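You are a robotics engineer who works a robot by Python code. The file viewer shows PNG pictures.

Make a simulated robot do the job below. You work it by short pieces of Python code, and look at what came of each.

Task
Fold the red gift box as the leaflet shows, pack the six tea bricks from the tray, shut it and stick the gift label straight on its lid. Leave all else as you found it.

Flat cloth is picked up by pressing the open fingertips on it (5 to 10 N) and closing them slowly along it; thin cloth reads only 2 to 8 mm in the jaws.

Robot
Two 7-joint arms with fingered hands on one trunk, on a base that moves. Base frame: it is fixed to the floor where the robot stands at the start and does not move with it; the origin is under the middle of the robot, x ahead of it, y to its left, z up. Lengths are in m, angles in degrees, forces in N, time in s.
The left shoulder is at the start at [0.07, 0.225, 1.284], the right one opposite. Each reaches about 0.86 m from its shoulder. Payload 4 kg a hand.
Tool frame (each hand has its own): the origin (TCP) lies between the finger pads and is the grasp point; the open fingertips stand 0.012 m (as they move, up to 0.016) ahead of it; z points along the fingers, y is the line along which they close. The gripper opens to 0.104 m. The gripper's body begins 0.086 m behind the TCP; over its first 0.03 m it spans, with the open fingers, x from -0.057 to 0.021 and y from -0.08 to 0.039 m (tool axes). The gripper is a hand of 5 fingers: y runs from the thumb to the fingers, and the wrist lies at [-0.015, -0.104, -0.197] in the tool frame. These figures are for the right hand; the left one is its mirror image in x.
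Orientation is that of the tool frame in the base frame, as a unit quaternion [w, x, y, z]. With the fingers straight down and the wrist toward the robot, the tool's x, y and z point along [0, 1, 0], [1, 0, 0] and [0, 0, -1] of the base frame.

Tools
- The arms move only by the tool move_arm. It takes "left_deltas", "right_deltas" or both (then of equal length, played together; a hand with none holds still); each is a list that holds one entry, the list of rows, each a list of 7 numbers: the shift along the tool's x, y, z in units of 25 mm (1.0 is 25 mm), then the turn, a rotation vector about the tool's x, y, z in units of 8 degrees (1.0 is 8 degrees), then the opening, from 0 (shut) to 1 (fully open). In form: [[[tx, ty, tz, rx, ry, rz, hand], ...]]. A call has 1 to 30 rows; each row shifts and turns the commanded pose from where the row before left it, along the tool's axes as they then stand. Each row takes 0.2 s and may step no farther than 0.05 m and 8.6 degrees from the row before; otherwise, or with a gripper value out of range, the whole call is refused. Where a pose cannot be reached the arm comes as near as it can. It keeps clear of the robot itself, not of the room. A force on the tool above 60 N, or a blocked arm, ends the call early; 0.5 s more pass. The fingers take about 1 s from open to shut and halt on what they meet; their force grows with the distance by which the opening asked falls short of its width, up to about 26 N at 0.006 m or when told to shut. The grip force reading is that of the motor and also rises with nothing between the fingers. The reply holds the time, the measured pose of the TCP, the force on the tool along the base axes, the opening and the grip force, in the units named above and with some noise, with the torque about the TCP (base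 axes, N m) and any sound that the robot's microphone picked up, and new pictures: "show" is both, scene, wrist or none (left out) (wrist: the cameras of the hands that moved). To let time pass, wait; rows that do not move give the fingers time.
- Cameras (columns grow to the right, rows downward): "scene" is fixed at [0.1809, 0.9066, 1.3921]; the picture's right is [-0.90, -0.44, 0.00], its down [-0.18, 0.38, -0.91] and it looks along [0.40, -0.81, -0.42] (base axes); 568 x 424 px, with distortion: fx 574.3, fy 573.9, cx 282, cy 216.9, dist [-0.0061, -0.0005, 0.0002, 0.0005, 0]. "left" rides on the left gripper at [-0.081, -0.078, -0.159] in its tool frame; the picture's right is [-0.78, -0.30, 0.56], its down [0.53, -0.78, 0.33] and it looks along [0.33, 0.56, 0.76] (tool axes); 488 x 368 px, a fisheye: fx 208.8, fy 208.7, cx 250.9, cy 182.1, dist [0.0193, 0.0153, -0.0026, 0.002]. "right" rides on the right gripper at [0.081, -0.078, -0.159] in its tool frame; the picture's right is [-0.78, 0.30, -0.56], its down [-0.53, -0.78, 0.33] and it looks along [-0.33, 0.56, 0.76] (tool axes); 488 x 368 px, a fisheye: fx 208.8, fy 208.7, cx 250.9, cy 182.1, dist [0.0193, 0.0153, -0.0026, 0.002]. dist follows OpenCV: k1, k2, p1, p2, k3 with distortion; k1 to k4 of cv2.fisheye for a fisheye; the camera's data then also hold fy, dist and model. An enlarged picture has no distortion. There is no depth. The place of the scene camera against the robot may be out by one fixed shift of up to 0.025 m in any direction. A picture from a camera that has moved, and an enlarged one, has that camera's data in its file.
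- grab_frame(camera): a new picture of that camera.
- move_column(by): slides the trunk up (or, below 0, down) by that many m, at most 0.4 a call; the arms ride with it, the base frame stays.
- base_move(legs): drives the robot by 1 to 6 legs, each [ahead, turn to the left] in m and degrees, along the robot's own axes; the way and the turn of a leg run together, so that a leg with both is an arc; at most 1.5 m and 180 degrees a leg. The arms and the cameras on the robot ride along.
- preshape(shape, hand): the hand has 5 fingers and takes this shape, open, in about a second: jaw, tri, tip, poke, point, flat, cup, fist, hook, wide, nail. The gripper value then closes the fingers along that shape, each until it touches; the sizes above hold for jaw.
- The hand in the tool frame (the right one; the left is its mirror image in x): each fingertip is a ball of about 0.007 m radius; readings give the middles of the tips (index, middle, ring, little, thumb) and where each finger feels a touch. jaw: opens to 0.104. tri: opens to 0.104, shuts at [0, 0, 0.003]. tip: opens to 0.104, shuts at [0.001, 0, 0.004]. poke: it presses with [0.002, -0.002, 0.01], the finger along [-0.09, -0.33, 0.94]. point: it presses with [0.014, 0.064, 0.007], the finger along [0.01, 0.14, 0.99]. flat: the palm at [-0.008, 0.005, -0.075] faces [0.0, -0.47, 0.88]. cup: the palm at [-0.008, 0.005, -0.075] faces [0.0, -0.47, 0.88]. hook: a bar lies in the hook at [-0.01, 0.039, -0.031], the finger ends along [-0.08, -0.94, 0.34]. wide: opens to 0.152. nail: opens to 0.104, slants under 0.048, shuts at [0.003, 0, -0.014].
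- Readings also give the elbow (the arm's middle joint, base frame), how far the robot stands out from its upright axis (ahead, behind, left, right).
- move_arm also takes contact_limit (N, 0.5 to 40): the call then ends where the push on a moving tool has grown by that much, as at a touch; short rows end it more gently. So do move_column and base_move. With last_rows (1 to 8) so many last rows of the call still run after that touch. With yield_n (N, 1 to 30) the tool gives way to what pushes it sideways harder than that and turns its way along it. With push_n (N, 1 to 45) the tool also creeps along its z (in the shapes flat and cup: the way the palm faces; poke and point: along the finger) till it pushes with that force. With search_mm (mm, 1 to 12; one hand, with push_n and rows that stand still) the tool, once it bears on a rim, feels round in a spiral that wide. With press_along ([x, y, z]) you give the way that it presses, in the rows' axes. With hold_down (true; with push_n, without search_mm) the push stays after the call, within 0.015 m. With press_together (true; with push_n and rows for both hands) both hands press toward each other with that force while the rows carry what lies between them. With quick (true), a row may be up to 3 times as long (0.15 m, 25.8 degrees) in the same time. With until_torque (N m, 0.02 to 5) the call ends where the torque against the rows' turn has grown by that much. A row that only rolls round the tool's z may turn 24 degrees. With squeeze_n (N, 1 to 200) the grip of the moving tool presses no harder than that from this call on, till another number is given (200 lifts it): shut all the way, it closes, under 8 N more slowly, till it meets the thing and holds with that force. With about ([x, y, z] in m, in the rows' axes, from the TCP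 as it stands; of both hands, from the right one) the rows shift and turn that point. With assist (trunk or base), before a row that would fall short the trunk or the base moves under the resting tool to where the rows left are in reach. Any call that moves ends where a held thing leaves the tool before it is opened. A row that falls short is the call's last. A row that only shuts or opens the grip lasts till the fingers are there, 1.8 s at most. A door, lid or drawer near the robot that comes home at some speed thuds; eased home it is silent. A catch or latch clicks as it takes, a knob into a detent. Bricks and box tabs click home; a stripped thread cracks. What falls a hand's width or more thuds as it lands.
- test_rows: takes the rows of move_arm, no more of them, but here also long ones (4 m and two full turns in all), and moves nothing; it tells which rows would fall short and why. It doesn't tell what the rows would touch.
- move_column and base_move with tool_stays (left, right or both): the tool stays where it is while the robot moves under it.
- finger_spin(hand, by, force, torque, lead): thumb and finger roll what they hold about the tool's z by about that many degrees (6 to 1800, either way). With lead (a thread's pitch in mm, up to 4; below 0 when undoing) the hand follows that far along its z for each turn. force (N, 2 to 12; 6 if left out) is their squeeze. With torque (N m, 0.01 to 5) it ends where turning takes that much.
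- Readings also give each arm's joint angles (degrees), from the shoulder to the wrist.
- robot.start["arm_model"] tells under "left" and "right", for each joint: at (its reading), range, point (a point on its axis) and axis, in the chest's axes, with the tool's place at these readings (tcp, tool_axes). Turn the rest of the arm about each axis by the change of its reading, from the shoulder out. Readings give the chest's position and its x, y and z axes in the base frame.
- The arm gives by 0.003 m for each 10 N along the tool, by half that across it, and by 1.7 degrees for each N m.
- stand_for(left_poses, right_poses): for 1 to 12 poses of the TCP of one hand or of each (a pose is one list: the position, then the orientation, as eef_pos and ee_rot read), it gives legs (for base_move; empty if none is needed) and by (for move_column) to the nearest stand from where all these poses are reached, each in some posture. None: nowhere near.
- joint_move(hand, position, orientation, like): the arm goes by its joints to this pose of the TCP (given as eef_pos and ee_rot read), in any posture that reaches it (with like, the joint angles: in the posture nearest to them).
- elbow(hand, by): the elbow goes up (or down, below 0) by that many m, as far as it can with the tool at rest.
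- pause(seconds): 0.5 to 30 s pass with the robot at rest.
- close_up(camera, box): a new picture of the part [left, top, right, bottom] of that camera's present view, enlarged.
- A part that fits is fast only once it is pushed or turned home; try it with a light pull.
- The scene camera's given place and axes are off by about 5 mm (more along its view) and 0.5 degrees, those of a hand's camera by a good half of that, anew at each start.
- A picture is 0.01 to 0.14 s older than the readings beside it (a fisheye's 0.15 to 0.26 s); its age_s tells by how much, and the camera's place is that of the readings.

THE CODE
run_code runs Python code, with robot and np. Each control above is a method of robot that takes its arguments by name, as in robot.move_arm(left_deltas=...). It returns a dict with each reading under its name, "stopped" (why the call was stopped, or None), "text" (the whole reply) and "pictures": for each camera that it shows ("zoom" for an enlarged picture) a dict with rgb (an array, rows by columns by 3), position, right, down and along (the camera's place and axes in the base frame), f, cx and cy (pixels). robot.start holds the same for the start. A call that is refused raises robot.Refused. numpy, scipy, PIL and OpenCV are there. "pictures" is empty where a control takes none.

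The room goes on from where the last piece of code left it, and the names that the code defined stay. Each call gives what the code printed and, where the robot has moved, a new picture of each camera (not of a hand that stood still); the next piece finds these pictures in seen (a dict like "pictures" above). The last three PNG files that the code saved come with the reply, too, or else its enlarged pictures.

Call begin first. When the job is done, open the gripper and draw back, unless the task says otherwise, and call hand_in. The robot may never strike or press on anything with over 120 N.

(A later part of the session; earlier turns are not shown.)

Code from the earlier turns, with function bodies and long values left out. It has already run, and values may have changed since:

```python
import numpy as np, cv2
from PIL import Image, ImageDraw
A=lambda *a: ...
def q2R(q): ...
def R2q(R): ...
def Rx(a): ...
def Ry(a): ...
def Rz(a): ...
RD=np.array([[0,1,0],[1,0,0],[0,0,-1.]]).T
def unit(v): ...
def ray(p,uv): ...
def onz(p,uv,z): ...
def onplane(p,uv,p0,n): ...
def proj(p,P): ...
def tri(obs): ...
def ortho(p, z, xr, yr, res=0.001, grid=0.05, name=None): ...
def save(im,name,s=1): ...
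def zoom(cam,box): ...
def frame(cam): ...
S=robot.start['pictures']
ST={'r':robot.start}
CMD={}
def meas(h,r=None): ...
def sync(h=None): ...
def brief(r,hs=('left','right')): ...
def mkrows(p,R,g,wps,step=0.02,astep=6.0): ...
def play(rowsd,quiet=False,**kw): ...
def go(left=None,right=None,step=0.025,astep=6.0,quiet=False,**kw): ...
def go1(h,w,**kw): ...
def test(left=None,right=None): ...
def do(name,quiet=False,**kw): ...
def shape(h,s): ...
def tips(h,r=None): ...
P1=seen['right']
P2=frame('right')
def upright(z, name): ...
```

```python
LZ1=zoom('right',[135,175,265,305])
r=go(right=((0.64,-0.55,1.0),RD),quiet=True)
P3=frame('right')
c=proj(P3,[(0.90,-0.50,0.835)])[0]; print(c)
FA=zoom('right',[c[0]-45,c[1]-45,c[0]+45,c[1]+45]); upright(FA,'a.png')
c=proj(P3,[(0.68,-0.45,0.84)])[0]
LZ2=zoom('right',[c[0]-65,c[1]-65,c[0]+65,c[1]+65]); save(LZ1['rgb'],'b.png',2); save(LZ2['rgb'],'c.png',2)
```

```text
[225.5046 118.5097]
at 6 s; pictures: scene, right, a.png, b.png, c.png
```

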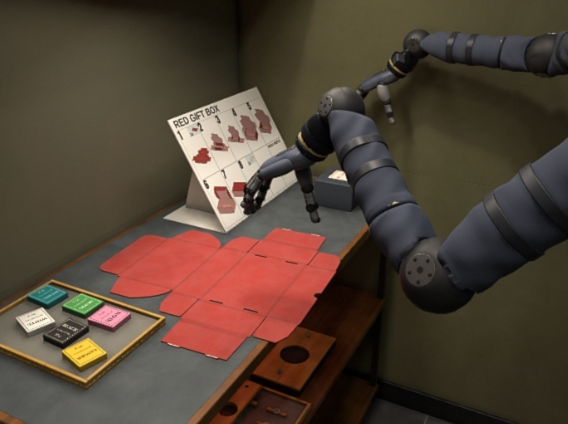

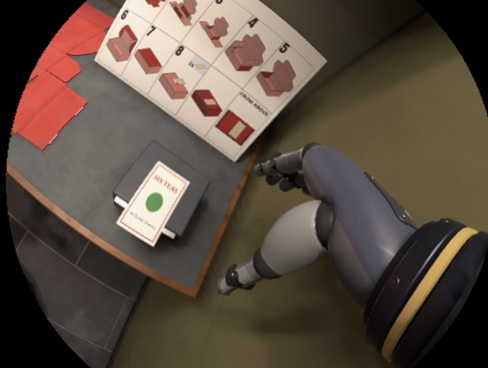

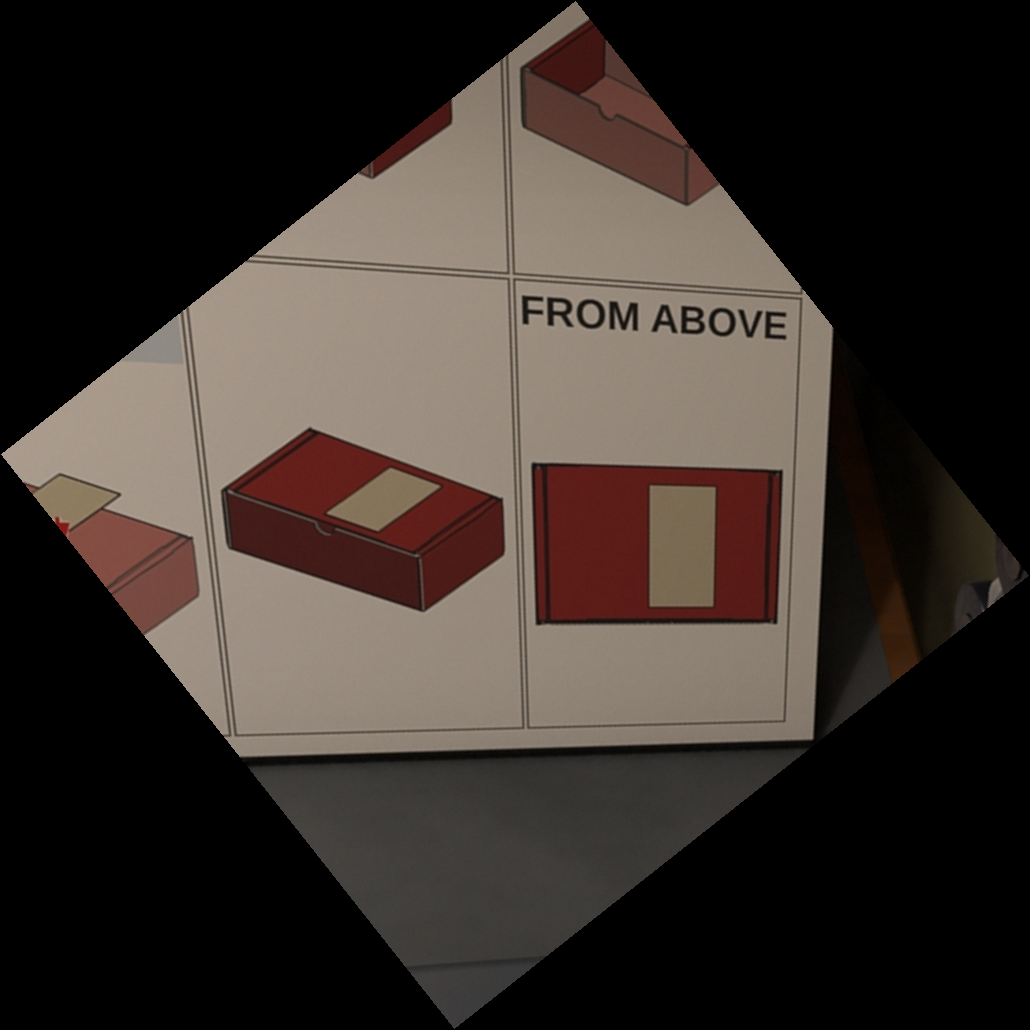

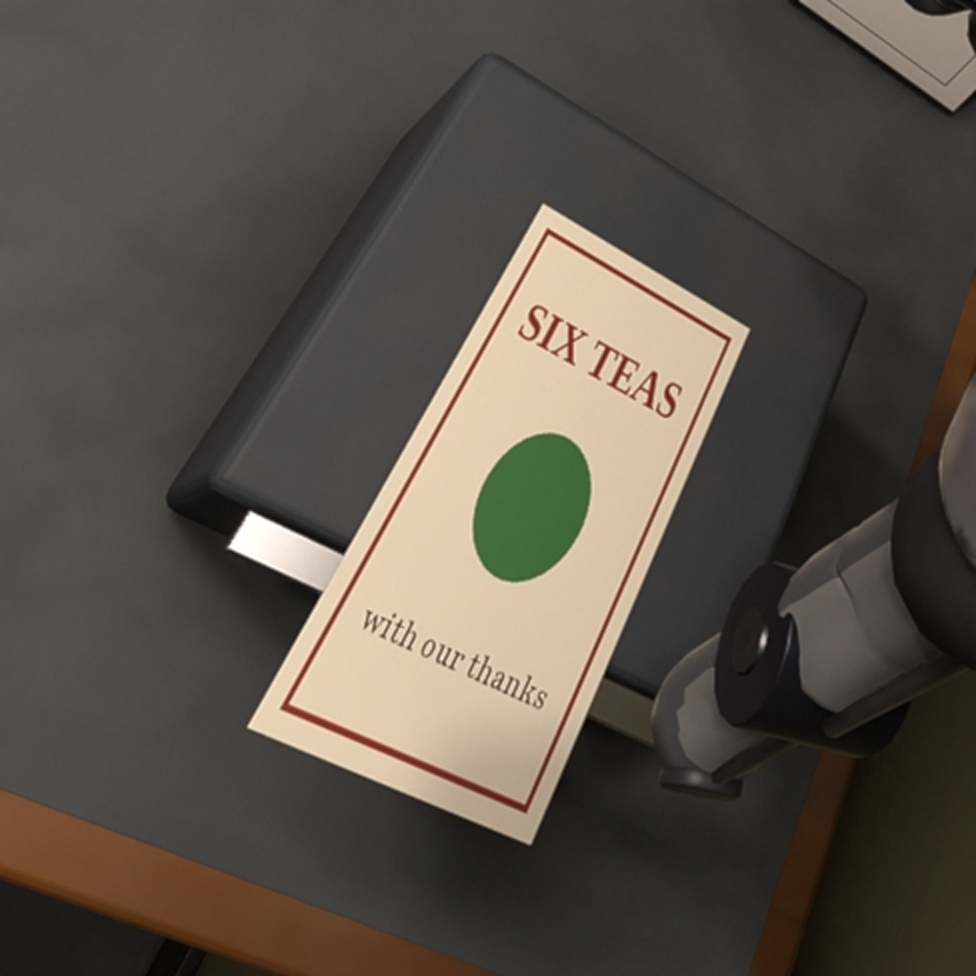

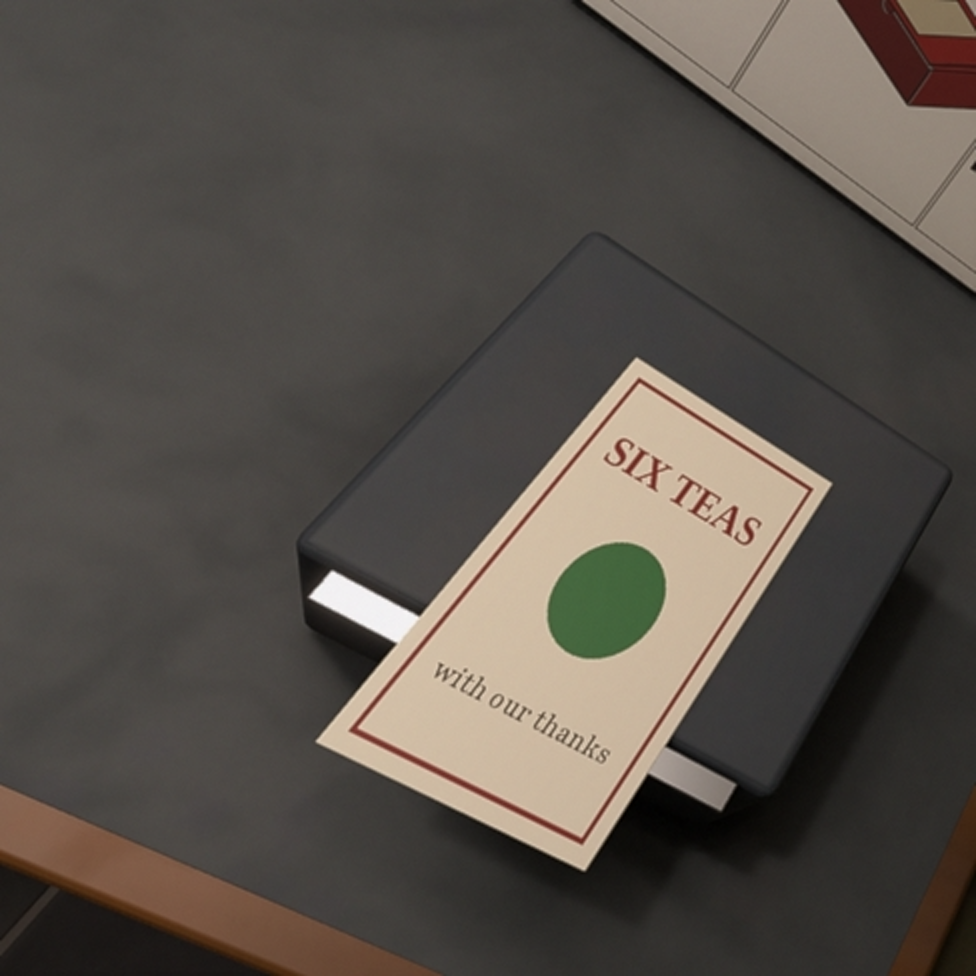

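```python
c1=np.array([(544,204),(750,329),(531,845),(247,727)])/2; c2=np.array([(637,358),(832,484),(585,871),(316,741)])/2
LAB=[]
for a,b in zip(c1,c2):
    X,e=tri([(LZ1,a),(LZ2,b)]); LAB.append(X); print(X,e)
r=go(right=((0.62,-0.30,1.0),RD@Rz(0)),left=((0.62,0.30,1.0),RD),quiet=True)
print(test(right=((0.62,-0.25,1.0),Rz(35)@RD))['text'][:10])
r=go(right=((0.62,-0.25,1.0),Rz(35)@RD),left=((0.62,0.25,1.0),Rz(-35)@RD))
```

```text
[ 0.7082 -0.4435  0.8681] [0.0008 0.0008]
[ 0.7072 -0.5022  0.8667] [0.0008 0.0008]
[ 0.5957 -0.4992  0.866 ] [0.0011 0.0011]
[ 0.5974 -0.4402  0.8673] [0.0011 0.0011]
every row is in reach
right fingertips at the last pose, as now bent (base frame): [[0.665, -0.212, 0.996], [0.676, -0.225, 0.995], [0.686, -0.239, 0.999], [0.693, -0.253, 1.018], [0.573, -0.284, 0.997]]
every row 
t=10.0 stop=None
 L p=[0.6199 0.2494 0.9986] z=[ 0.  0. -1.] y=[ 0.82 -0.57 -0.  ] F=[-0.2, -0.7, 1.3] op=0.1037 gf=0.0
 R p=[ 0.6223 -0.2492  0.9996] z=[-0.01 -0.   -1.  ] y=[ 0.82  0.57 -0.01] F=[-0.7, -0.3, -0.4] op=0.1035 gf=0.0
   | left joints allow a turn about the tool's z of: [90.0, -100.0]
   | right joints allow a turn about the tool's z of: [180.0, -90.0]
at 10 s; pictures: scene, right, left
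```

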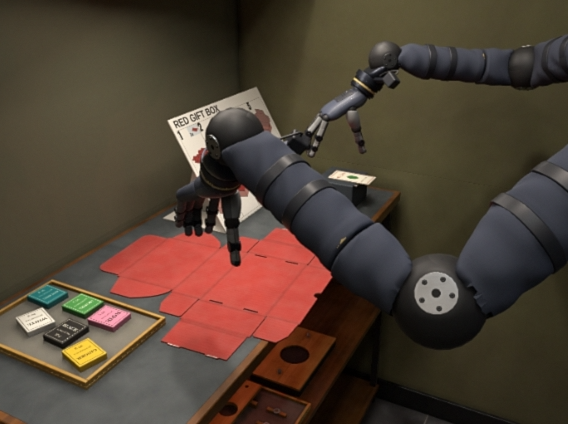

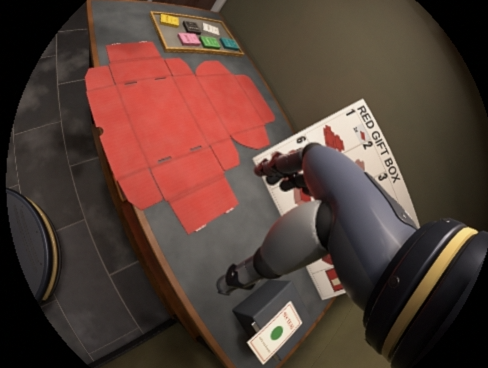

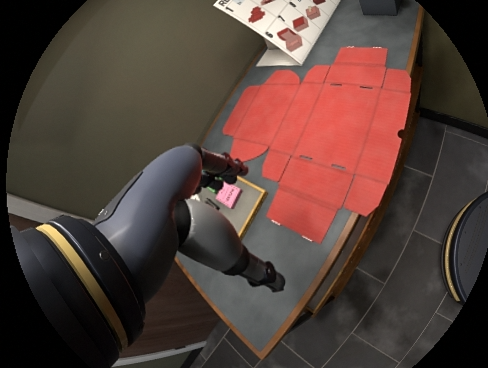

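```python
lib3=r'''
def zat(cam,P,half,p=None):
    p=p or frame(cam); c=proj(p,[P])[0]; H,W=p['rgb'].shape[:2]
    x0=int(np.clip(c[0]-half,0,W-2*half)); y0=int(np.clip(c[1]-half,0,H-2*half))
    return zoom(cam,[x0,y0,x0+2*half,y0+2*half])
def mosaic(zs,z,xr,yr,res,grid=0.05,name=None):
    xs=np.arange(xr[1],xr[0],-res); ys=np.arange(yr[1],yr[0],-res)
    X,Y=np.meshgrid(xs,ys,indexing='ij'); P=np.stack([X,Y,np.full_like(X,z)],-1).reshape(-1,3)
    out=np.zeros((len(xs),len(ys),3),np.uint8); best=np.zeros((len(xs),len(ys)))
    for p in zs:
        uv=proj(p,P).astype(np.float32).reshape(len(xs),len(ys),2); H,W=p['rgb'].shape[:2]
        m=np.minimum(np.minimum(uv[...,0],W-1-uv[...,0]),np.minimum(uv[...,1],H-1-uv[...,1]))
        im=cv2.remap(np.ascontiguousarray(p['rgb']).astype(np.uint8),uv[...,0],uv[...,1],cv2.INTER_CUBIC)
        k=m>best; out[k]=im[k]; best[k]=m[k]
    im=out
    if grid:
        for x in np.arange(np.ceil(xr[0]/grid)*grid,xr[1],grid):
            r=int(round((xr[1]-x)/res)); cv2.putText(im,'%.2f'%x,(2,r-2),0,0.4,(255,255,0),1)
            for y in np.arange(np.ceil(yr[0]/grid)*grid,yr[1],grid):
                c=int(round((yr[1]-y)/res)); cv2.drawMarker(im,(c,r),(0,255,255),cv2.MARKER_CROSS,5,1)
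        for y in np.arange(np.ceil(yr[0]/grid)*grid,yr[1],grid):
            c=int(round((yr[1]-y)/res)); cv2.putText(im,'%.2f'%y,(c-15,12),0,0.4,(255,255,0),1)
    if name: Image.fromarray(im).save(name)
    return im
'''
open('lib3.py','w').write(lib3); exec(lib3)
ZS={}
for cam in ('left','right'):
    p=frame(cam); ZS[cam]=[zat(cam,(x,y,0.783),55,p) for x,y in [(0.62,0.2),(0.62,0.03),(0.62,-0.16),(0.77,0.2),(0.77,0.03),(0.77,-0.16),(0.95,0.1),(0.95,-0.07)]]
    mosaic(ZS[cam],0.783,(0.52,1.08),(-0.28,0.30),0.0005,name=cam+'.png')
```

```text
at 10 s; pictures: left.png, right.png
```

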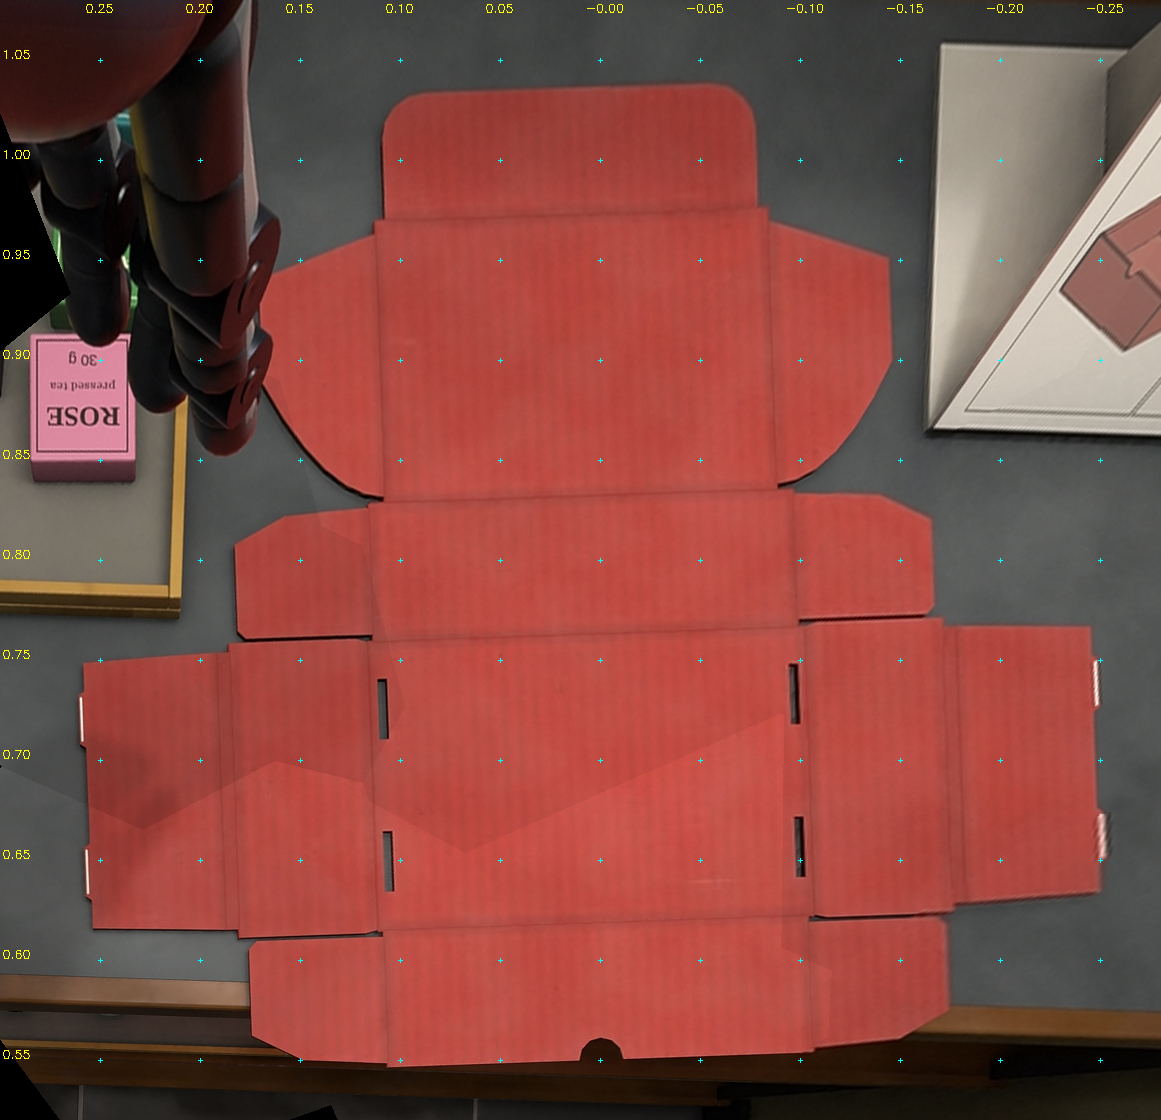

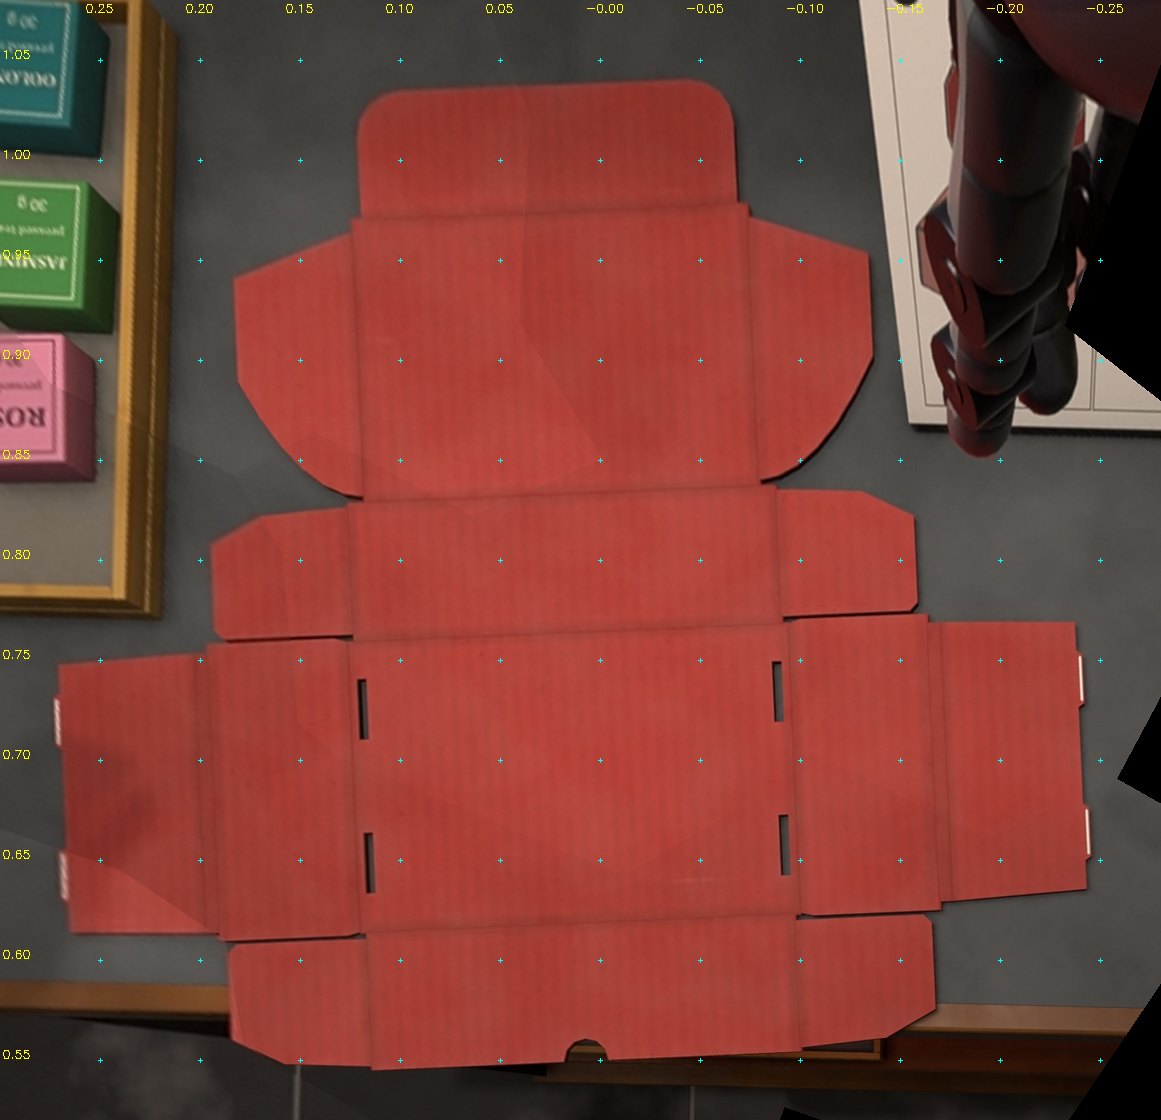

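```python
r=go(left=((0.50,0.40,1.0),RD),right=((0.60,-0.10,1.0),Rz(26)@RD),quiet=True)
ims=[]
def snap(lbl):
    p,R=meas('right'); z=zat('scene',p+R@A(0,-0.02,-0.07),62); im=z['rgb'].copy()
    im=np.clip(255*(im/255.)**0.7,0,255).astype(np.uint8)
    for t in tips('right'):
        u=proj(z,[t])[0]; cv2.circle(im,(int(u[0]),int(u[1])),3,(0,255,0),-1)
    cv2.putText(im,lbl,(5,20),0,0.7,(255,255,0),2); ims.append(cv2.resize(im,(420,420))); print(lbl,ST['r']['right_fingertips'],ST['r']['right_opening'])
for s,gs in [('jaw',(1,0)),('poke',(1,)),('point',(1,)),('flat',(1,)),('wide',(1,)),('nail',(0.4,0)),('hook',(1,)),('tip',(0.5,)),('tri',(0.0,)),('fist',(1,))]:
    shape('right',s)
    for g in gs:
        if g!=1: go(right=(None,None,g),quiet=True)
        snap(s+' %.1f'%g)
shape('right','jaw')
save(np.vstack([np.hstack(ims[0:3]),np.hstack(ims[3:6])]),'a.png');save(np.vstack([np.hstack(ims[6:9]),np.hstack(ims[9:12])]),'b.png')
```

```text
jaw 1.0 [[0.0068, 0.0573, 0.0026], [-0.0111, 0.0585, 0.004], [-0.028, 0.059, 0.0], [-0.0434, 0.0563, -0.0187], [-0.0002, -0.059, 0.002]] 0.1035
jaw 0.0 [[0.0054, 0.0043, 0.0036], [-0.0112, 0.0022, 0.0041], [-0.0273, 0.0035, -0.0001], [-0.0437, 0.0051, -0.0131], [-0.0005, -0.0055, 0.0029]] 0.0
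poke 1.0 [[0.0017, 0.0034, 0.0037], [-0.009, -0.0024, -0.0421], [-0.0254, -0.0075, -0.0518], [-0.0388, -0.0091, -0.0555], [0.0105, 0.0015, -0.0388]] 0.0
point 1.0 [[0.0143, 0.0633, 0.0002], [-0.0098, -0.0076, -0.0524], [-0.0252, -0.0099, -0.0573], [-0.0369, -0.0113, -0.0611], [0.0184, 0.0328, -0.0267]] 0.0
flat 1.0 [[0.0126, 0.0934, -0.0212], [-0.0111, 0.0979, -0.0122], [-0.0322, 0.0919, -0.0179], [-0.0582, 0.0659, -0.0271], [0.0414, 0.0556, -0.047]] 0.0
wide 1.0 [[0.0051, 0.0849, -0.0164], [-0.0107, 0.0848, -0.013], [-0.0282, 0.084, -0.0176], [-0.0475, 0.0766, -0.0386], [0.0106, -0.0736, -0.0077]] 0.1272
nail 0.4 [[0.0009, 0.028, -0.0137], [-0.0098, -0.0051, -0.048], [-0.0254, -0.0075, -0.0554], [-0.0362, -0.0077, -0.0622], [0.0009, -0.029, -0.0137]] 0.0413
nail 0.0 [[0.0051, 0.0057, -0.0136], [-0.0098, -0.0051, -0.048], [-0.0254, -0.0075, -0.0554], [-0.0362, -0.0077, -0.0622], [0.0028, -0.0077, -0.0136]] 0.0
hook 1.0 [[0.0075, 0.0357, -0.0154], [-0.01, 0.0395, -0.0092], [-0.0302, 0.0356, -0.0142], [-0.0479, 0.0274, -0.0278], [0.0493, 0.0492, -0.0434]] 0.0401
tip 0.5 [[-0.0004, 0.0332, 0.0042], [-0.0093, -0.0043, -0.0473], [-0.0254, -0.0071, -0.0553], [-0.0374, -0.0079, -0.0621], [0.0009, -0.0335, 0.003]] 0.0504
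tri 0.0 [[0.0085, 0.0017, 0.0043], [-0.0089, 0.0017, 0.0018], [-0.0255, -0.006, -0.0563], [-0.0362, -0.0081, -0.0621], [0.0002, -0.0047, 0.0018]] 0.0001
fist 1.0 [[0.0054, -0.0064, -0.0559], [-0.0095, -0.0077, -0.0553], [-0.0248, -0.0094, -0.0579], [-0.036, -0.0114, -0.0596], [0.0214, 0.0206, -0.0207]] 0.0001
at 39 s; pictures: scene, right, left, a.png, b.png
```

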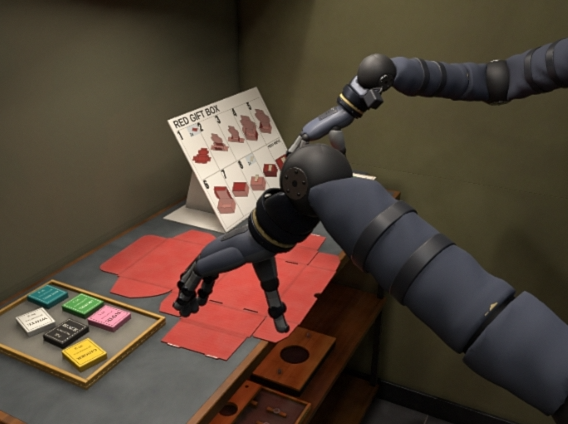

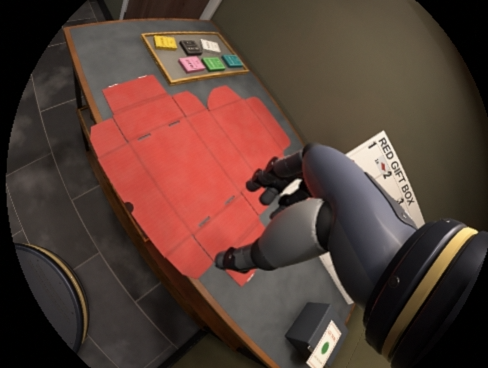

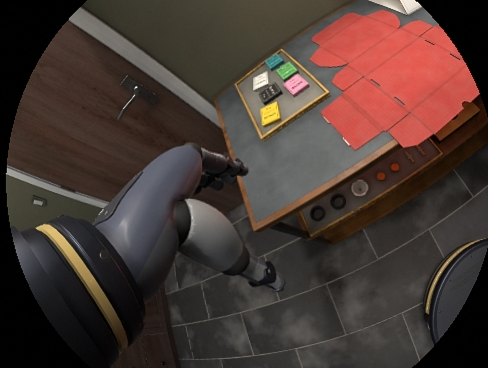

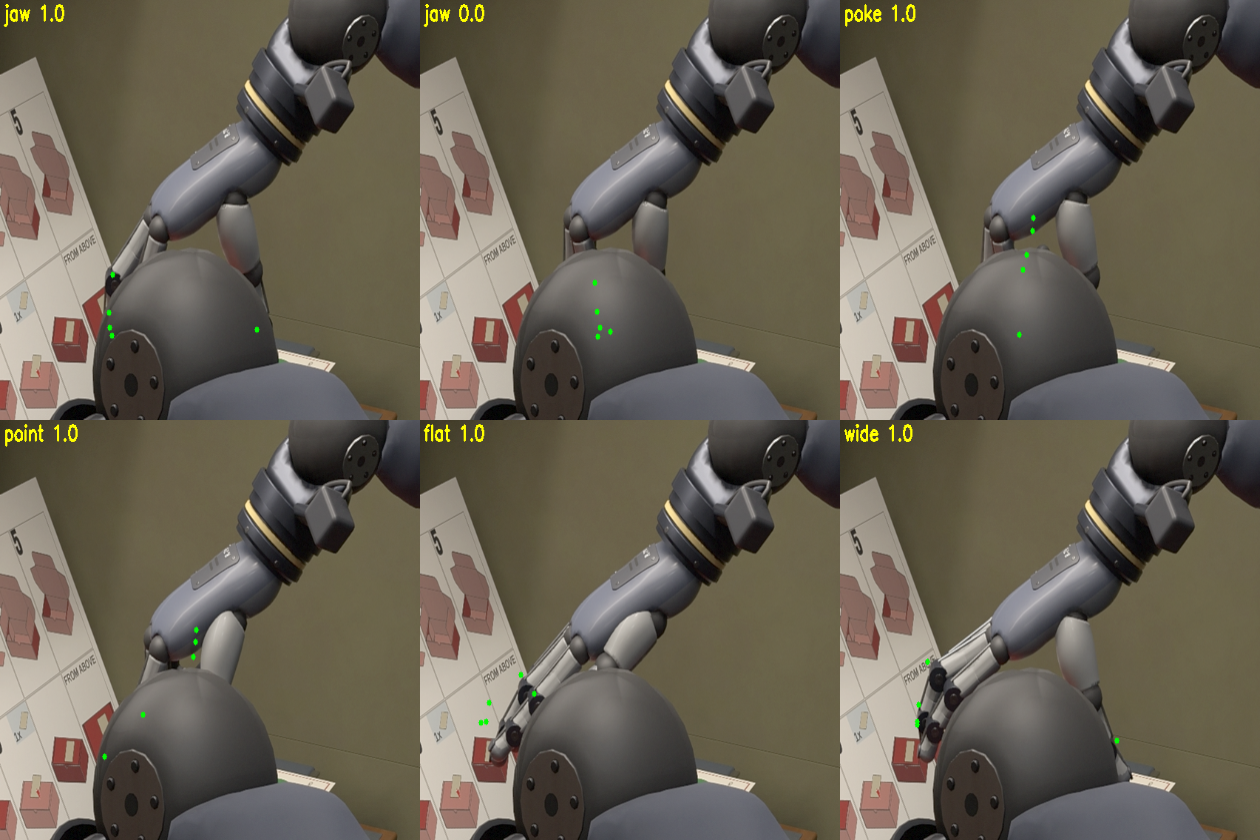

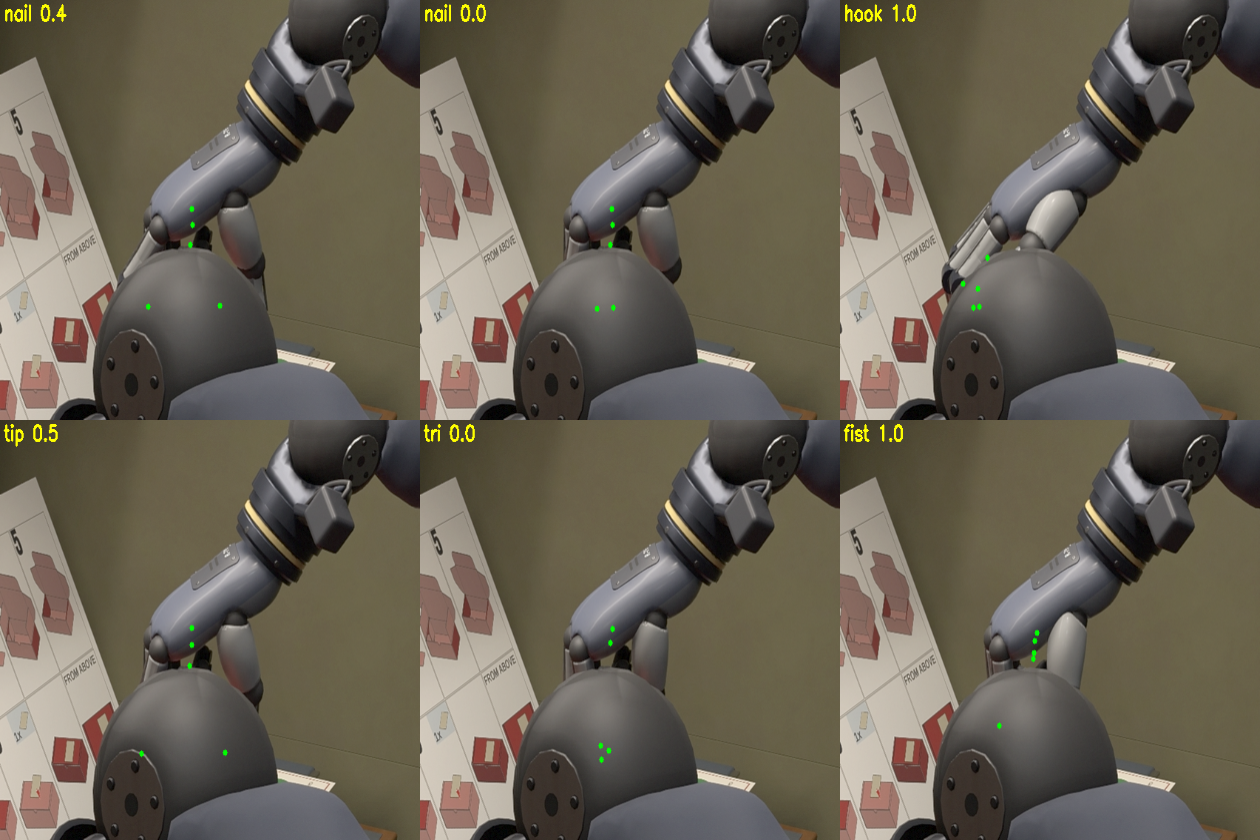

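```python
r=go(left=((0.48,0.35,1.08),Rz(26)@RD),right=((0.55,-0.25,1.0),RD),quiet=True)
ims=[]
def snap(lbl):
    p,R=meas('left'); z=zat('scene',p+R@A(0,-0.01,-0.06),95)
    res=0.0005
    ys=np.arange(0.12,-0.12,-res); zs=np.arange(-0.19,0.03,res); Z,Y=np.meshgrid(zs,ys,indexing='ij')
    P=p+np.stack([0*Y,Y,Z],-1).reshape(-1,3)@R.T
    uv=proj(z,P).astype(np.float32).reshape(len(zs),len(ys),2)
    im=cv2.remap(z['rgb'],uv[...,0],uv[...,1],cv2.INTER_CUBIC)
    im=np.clip(255*(im/255.)**0.6,0,255).astype(np.uint8)
    for y in np.arange(-0.1,0.101,0.02):
        for zz in np.arange(-0.18,0.021,0.02): cv2.circle(im,(int((0.12-y)/res),int((zz+0.19)/res)),1,(255,255,0),-1)
    cv2.drawMarker(im,(int(0.12/res),int(0.19/res)),(255,0,0),0,12,1)
    t=A(ST['r']['left_fingertips'])
    for k in (0,4): cv2.circle(im,(int((0.12-t[k,1])/res),int((t[k,2]+0.19)/res)),14,(0,255,0),1)
    cv2.putText(im,lbl,(5,20),0,0.7,(255,255,0),2); ims.append(im)
for s,gs in [('jaw',(1,0)),('poke',(1,)),('point',(1,)),('flat',(1,)),('wide',(1,)),('nail',(0.4,0)),('hook',(1,)),('tip',(0.5,)),('tri',(0.0,)),('cup',(1,))]:
    shape('left',s)
    for g in gs:
        go(left=(None,None,g),quiet=True); do('pause',quiet=True,seconds=0.8)
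        snap(s+' %.1f'%g); print(s,g,ST['r']['left_fingertips'],ST['r']['left_opening'])
shape('left','jaw')
save(np.vstack([np.hstack(ims[0:3]),np.hstack(ims[3:6])]),'a.png');save(np.vstack([np.hstack(ims[6:9]),np.hstack(ims[9:12])]),'b.png')
```

```text
jaw 1 [[-0.0054, 0.0581, 0.0035], [0.0109, 0.0587, 0.0045], [0.0281, 0.06, 0.0004], [0.0434, 0.0571, -0.0192], [-0.0001, -0.0589, 0.0019]] 0.1034
jaw 0 [[-0.0069, 0.0027, 0.005], [0.0123, 0.0015, 0.0032], [0.027, 0.0037, -0.0009], [0.043, 0.0055, -0.0131], [0.0013, -0.0002, -0.0002]] 0.0
poke 1 [[-0.0011, 0.0003, 0.0031], [0.0081, -0.0038, -0.0471], [0.0258, -0.0068, -0.0549], [0.0368, -0.0093, -0.0625], [-0.0062, -0.0036, -0.0408]] 0.0
point 1 [[-0.0125, 0.0585, 0.0027], [0.0082, -0.0062, -0.0562], [0.0246, -0.01, -0.0623], [0.0369, -0.0101, -0.0667], [-0.0182, 0.0308, -0.0272]] 0.0
flat 1 [[-0.0104, 0.0927, -0.0208], [0.0105, 0.1057, -0.0188], [0.0329, 0.0985, -0.0241], [0.0543, 0.076, -0.0363], [-0.041, 0.0556, -0.0461]] 0.0
wide 1 [[-0.0062, 0.0828, -0.014], [0.0107, 0.0831, -0.0133], [0.0281, 0.0828, -0.0171], [0.0461, 0.0778, -0.038], [-0.0001, -0.0832, -0.0151]] 0.1516
nail 0.4 [[-0.001, 0.0285, -0.0142], [0.0087, -0.005, -0.0478], [0.0248, -0.0067, -0.0547], [0.0361, -0.0075, -0.0613], [-0.0009, -0.0277, -0.0155]] 0.0416
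nail 0 [[-0.0042, 0.0024, -0.0144], [0.0094, -0.0039, -0.0548], [0.0243, -0.0072, -0.0631], [0.0357, -0.0069, -0.0683], [-0.003, -0.0065, -0.0167]] 0.0
hook 1 [[-0.008, 0.0336, -0.0164], [0.01, 0.0366, -0.0096], [0.0287, 0.0305, -0.0156], [0.0471, 0.0211, -0.0306], [-0.0494, 0.0479, -0.0428]] 0.0397
tip 0.5 [[0.0005, 0.032, 0.0033], [0.0092, -0.0033, -0.0465], [0.0247, -0.0072, -0.0546], [0.0358, -0.0085, -0.0624], [-0.0004, -0.0339, 0.0032]] 0.0507
tri 0.0 [[-0.0064, 0.0027, 0.0041], [0.0095, -0.0001, 0.0017], [0.025, -0.0065, -0.0643], [0.0354, -0.0068, -0.0689], [-0.0003, -0.0011, 0.0009]] 0.0
cup 1 [[-0.0186, 0.0988, -0.0283], [0.0086, 0.1093, -0.0217], [0.0382, 0.1015, -0.0279], [0.0647, 0.0772, -0.0397], [-0.0543, 0.041, -0.0348]] 0.06
at 82 s; pictures: scene, right, left, a.png, b.png
```

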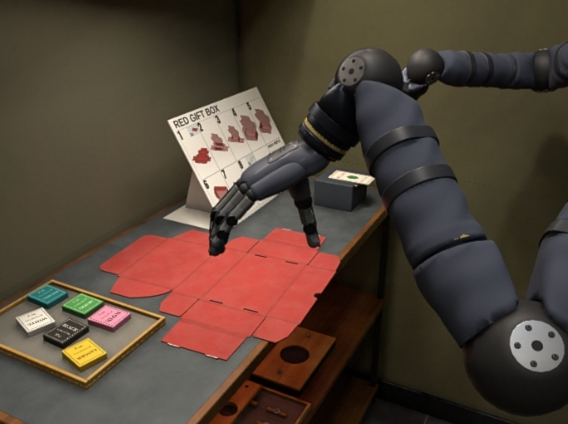

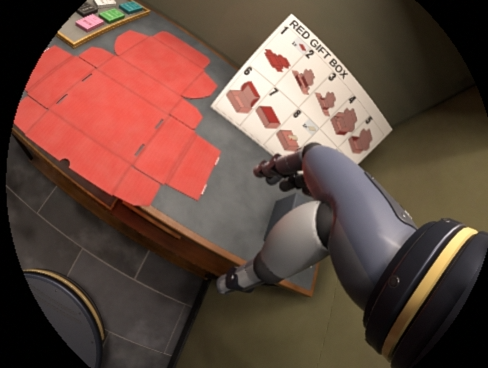

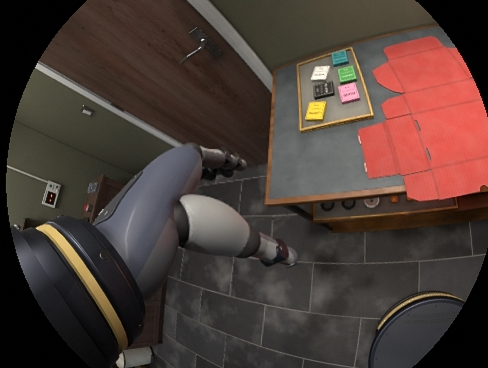

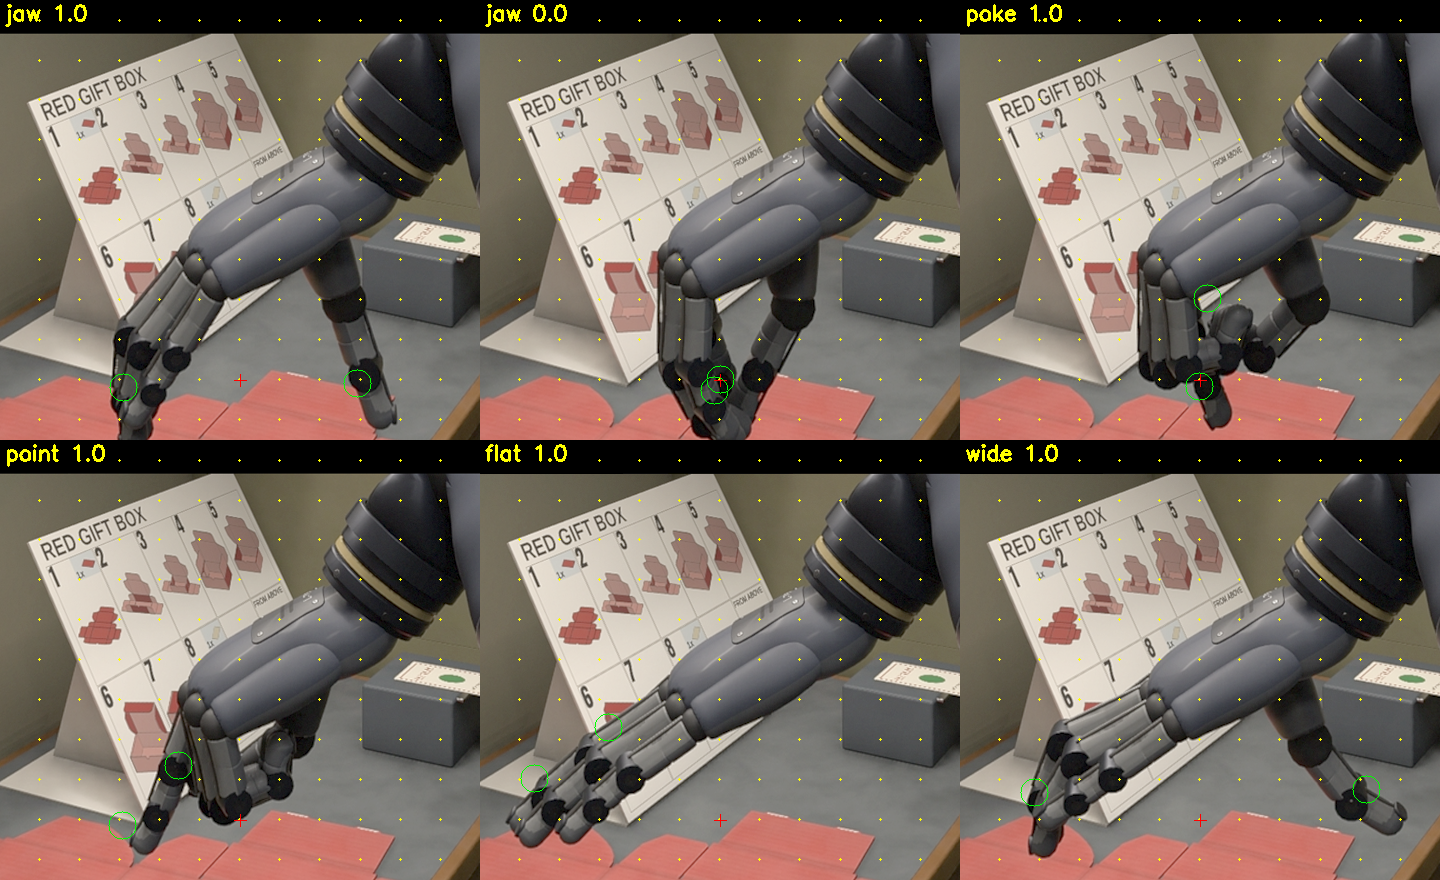

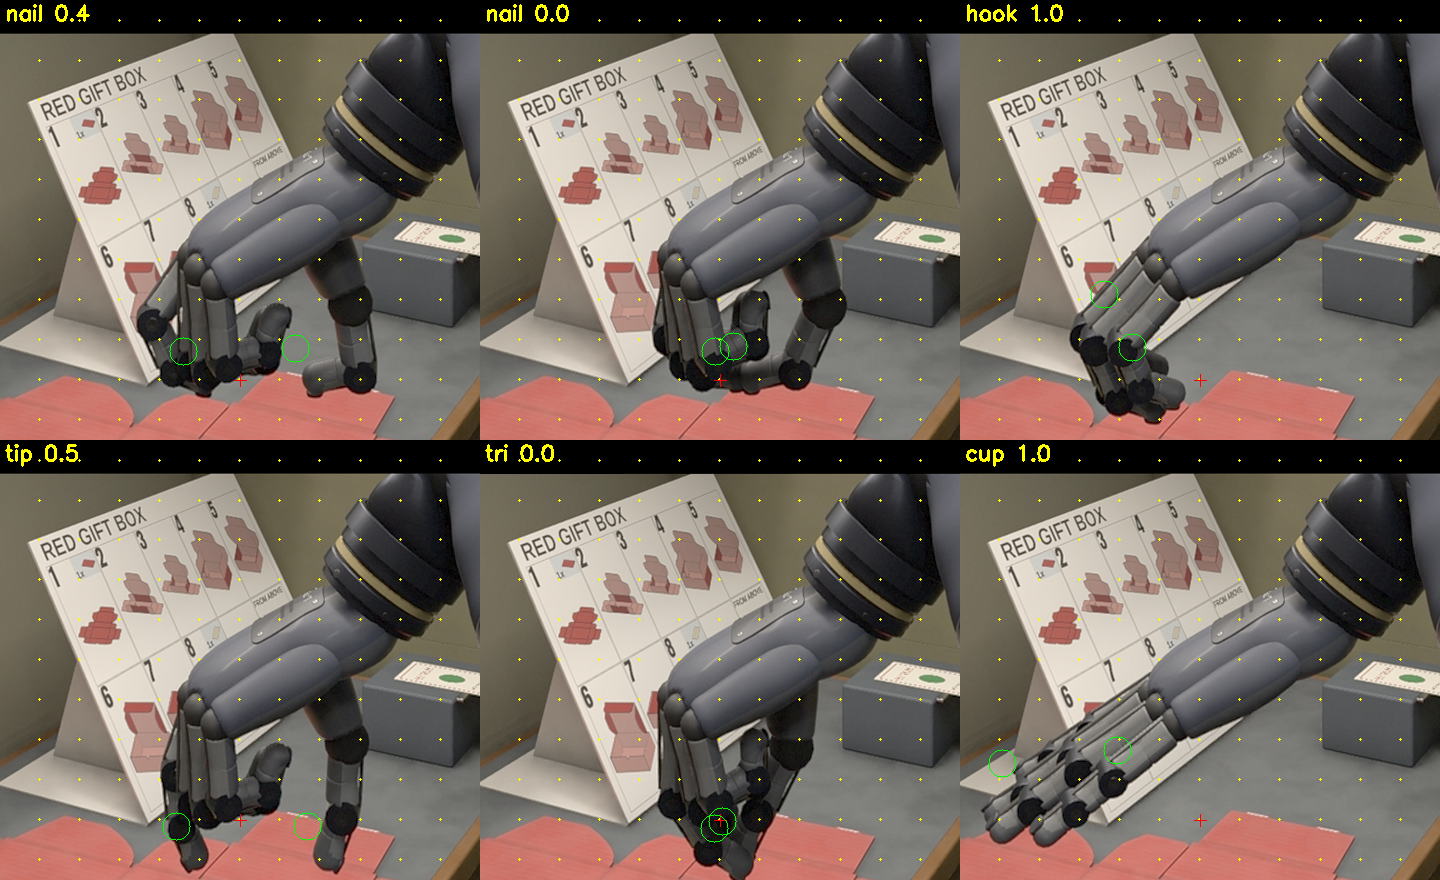

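```python
r=go(left=((0.45,0.25,1.08),RD),right=((0.45,-0.25,1.08),RD),quiet=True)
r=do('base_move',legs=[[0.12,0]]); r=do('move_column',by=-0.08); sync(); print(r['robot x, y, heading'],r['chest position'])
shape('right','poke')
def touch(h,d,dist=0.04,lim=3,step=0.002,quiet=True):
    p,R=CMD[h]; r=go1(h,(p+unit(d)*dist,R),step=step,contact_limit=lim,quiet=quiet); return r
go(right=((0.68,-0.31,0.83),RD),quiet=True)
r=touch('right',(0,0,-1),0.05,2,0.002); print(tips('right')[0]); print(r['text'])
```

```text
t=87.9 stop=None
 L p=[0.5705 0.2512 1.0799] z=[ 0.  0. -1.] y=[ 1. -0.  0.] F=[0.1, -0.1, 0.1] op=0.0952 gf=0.1
 R p=[ 0.5693 -0.2502  1.0791] z=[-0. -0. -1.] y=[ 1.  0. -0.] F=[-0.4, -0.8, 1.5] op=0.0971 gf=0.1
t=89.5 stop=None
 L p=[0.5692 0.2516 1.0003] z=[ 0.  0. -1.] y=[ 1. -0.  0.] F=[0.5, 0.0, 0.3] op=0.0952 gf=0.1
 R p=[ 0.5704 -0.25    1.0019] z=[-0. -0. -1.] y=[ 1.  0. -0.] F=[-1.0, -0.1, 0.8] op=0.0971 gf=0.0
[0.1209, 0.0008, -0.2] [0.1198, -0.0005, 1.2045]
t=98.2 stop=stopped in row 21 (right hand): the force on the tool changed by as much as was asked; the commanded pose now lies on the row's line, as far along as the tool got
 R p=[ 0.6813 -0.3094  0.7924] z=[-0. -0. -1.] y=[ 1.  0. -0.] F=[-1.1, -0.4, 1.1] op=0.0005 gf=0.1
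   | right_touch: [[0.0052, 0.0034, 0.011], -, -, -, -]
   | right joints allow a turn about the tool's z of: [160.0, -170.0]
   | stopped in row 21 (right hand): the force on the tool changed by as much as was asked; the commanded pose now lies on the row's line, as far along as the tool got
[ 0.68   -0.3076  0.7897]
t: 98.2
left_eef_pos: [0.5704, 0.2491, 1.0006]
left_ee_rot: [0.0, 0.708, 0.706, 0.001]
left_force: [0.3, -0.6, -0.3]
left_torque: [0.0, -0.02, -0.01]
left_opening: 0.0952
left_grip_force: 0.1
left_shape: jaw
left_fingertips: [[-0.0065, 0.0593, 0.002], [0.0111, 0.0591, 0.0038], [0.0276, 0.0598, -0.0002], [0.0435, 0.0567, -0.0184], [-0.0001, -0.0596, 0.0014]]
left_joint angles: [28.3, 48.4, -17.7, 135.8, 42.3, -102.3, 43.8]
left_elbow: [0.313, 0.467, 1.0171]
right_eef_pos: [0.6813, -0.3094, 0.7924]
right_ee_rot: [0.0, 0.707, 0.708, -0.002]
right_force: [-1.1, -0.4, 1.1]
right_torque: [0.04, 0.0, -0.02]
right_opening: 0.0005
right_grip_force: 0.1
right_shape: poke
right_fingertips: [[0.0018, -0.0013, 0.0027], [-0.0086, -0.0047, -0.0472], [-0.0243, -0.0066, -0.0551], [-0.038, -0.0089, -0.0618], [0.0057, -0.0038, -0.0408]]
right_touch: [[0.0052, 0.0034, 0.011], -, -, -, -]
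right_joint angles: [40.4, 56.5, -62.3, 97.0, 34.7, -50.6, 49.6]
right_elbow: [0.3252, -0.4864, 1.0614]
right joints allow a turn about the tool's z of: [160.0, -170.0]
trunk travel left (down, up): [-0.701, 0.239]
robot x, y, heading: [0.1209, 0.0008, -0.2]
stands out: [0.603, 0.27, 0.547, 0.567]
chest position: [0.1202, 0.0006, 1.205]
chest axes: [[1.0, 0.0003, 0.0001], [-0.0003, 1.0, -0.0001], [-0.0001, 0.0001, 1.0]]
stopped in row 21 (right hand): the force on the tool changed by as much as was asked; the commanded pose now lies on the row's line, as far along as the tool got
at 98 s; pictures: scene, right, left
```

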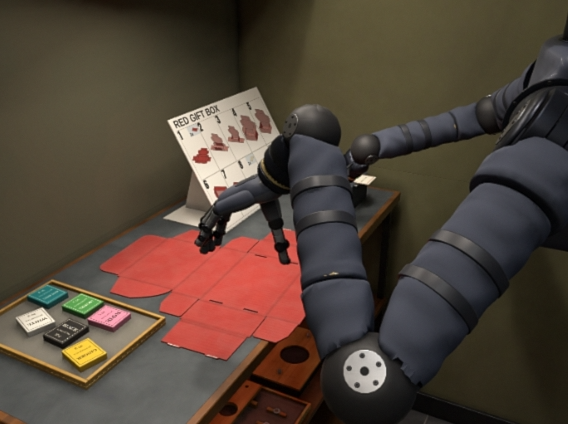

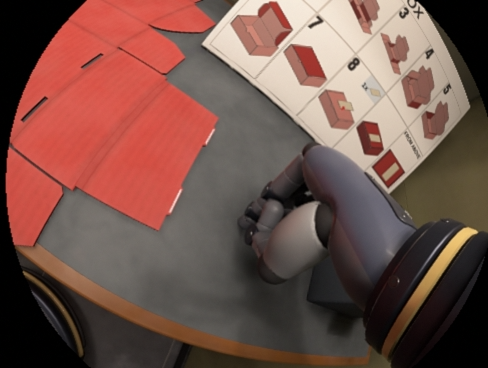

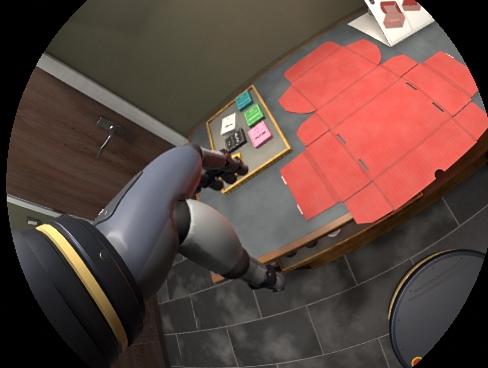

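```python
CAL={'left':[],'right':[],'scene':[S['scene']]}
p=frame('right'); CAL['right'].append(p)
save(zat('right',(0.68,-0.24,0.785),45,p)['rgb'],'a.png',2)
save(zat('right',(0.66,-0.10,0.785),45,p)['rgb'],'b.png',2)
go(right=[((0.68,-0.31,0.83),RD),((0.69,-0.04,0.83),RD),((0.69,-0.04,0.805),RD)],quiet=True)
r=touch('right',(0,0,-1),0.02,2,0.001); 
zz=[]
for i in range(5):
    r=do('pause',quiet=True,seconds=0.5); zz.append(list(tips('right')[0])+r['right_force'])
print(np.mean(zz,0))
go(right=[((0.69,-0.04,0.83),RD),((0.68,-0.31,0.83),RD),((0.68,-0.31,0.80),RD)],quiet=True)
r=touch('right',(0,0,-1),0.02,2,0.001); 
zz=[]
for i in range(5):
    r=do('pause',quiet=True,seconds=0.5); zz.append(list(tips('right')[0])+r['right_force'])
print(np.mean(zz,0))
go(right=[((0.68,-0.31,0.90),RD)],quiet=True)
```

```text
t=107.8 stop=stopped in row 13 (right hand): the force on the tool changed by as much as was asked; the commanded pose now lies on the row's line, as far along as the tool got
 R p=[ 0.6904 -0.0405  0.7928] z=[ 0.01  0.   -1.  ] y=[1.   0.   0.01] F=[0.0, 0.1, 0.9] op=0.0005 gf=0.1
   | right_touch: [[0.0055, 0.0031, 0.0106], -, -, -, -]
   | right joints allow a turn about the tool's z of: [100.0, -140.0]
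   | stopped in row 13 (right hand): the force on the tool changed by as much as was asked; the commanded pose now lies on the row's line, as far along as the tool got
[ 0.6901 -0.0377  0.7904 -0.2    -0.1     0.06  ]
t=116.7 stop=stopped in row 12 (right hand): the force on the tool changed by as much as was asked; the commanded pose now lies on the row's line, as far along as the tool got
 R p=[ 0.6787 -0.3104  0.7895] z=[-0.01  0.   -1.  ] y=[ 1.    0.   -0.01] F=[-0.2, -0.8, 0.0] op=0.0005 gf=0.1
   | right joints allow a turn about the tool's z of: [160.0, -170.0]
   | stopped in row 12 (right hand): the force on the tool changed by as much as was asked; the commanded pose now lies on the row's line, as far along as the tool got
[ 0.6785 -0.3061  0.787  -0.06   -0.24    0.48  ]
at 121 s; pictures: scene, right, a.png, b.png
```

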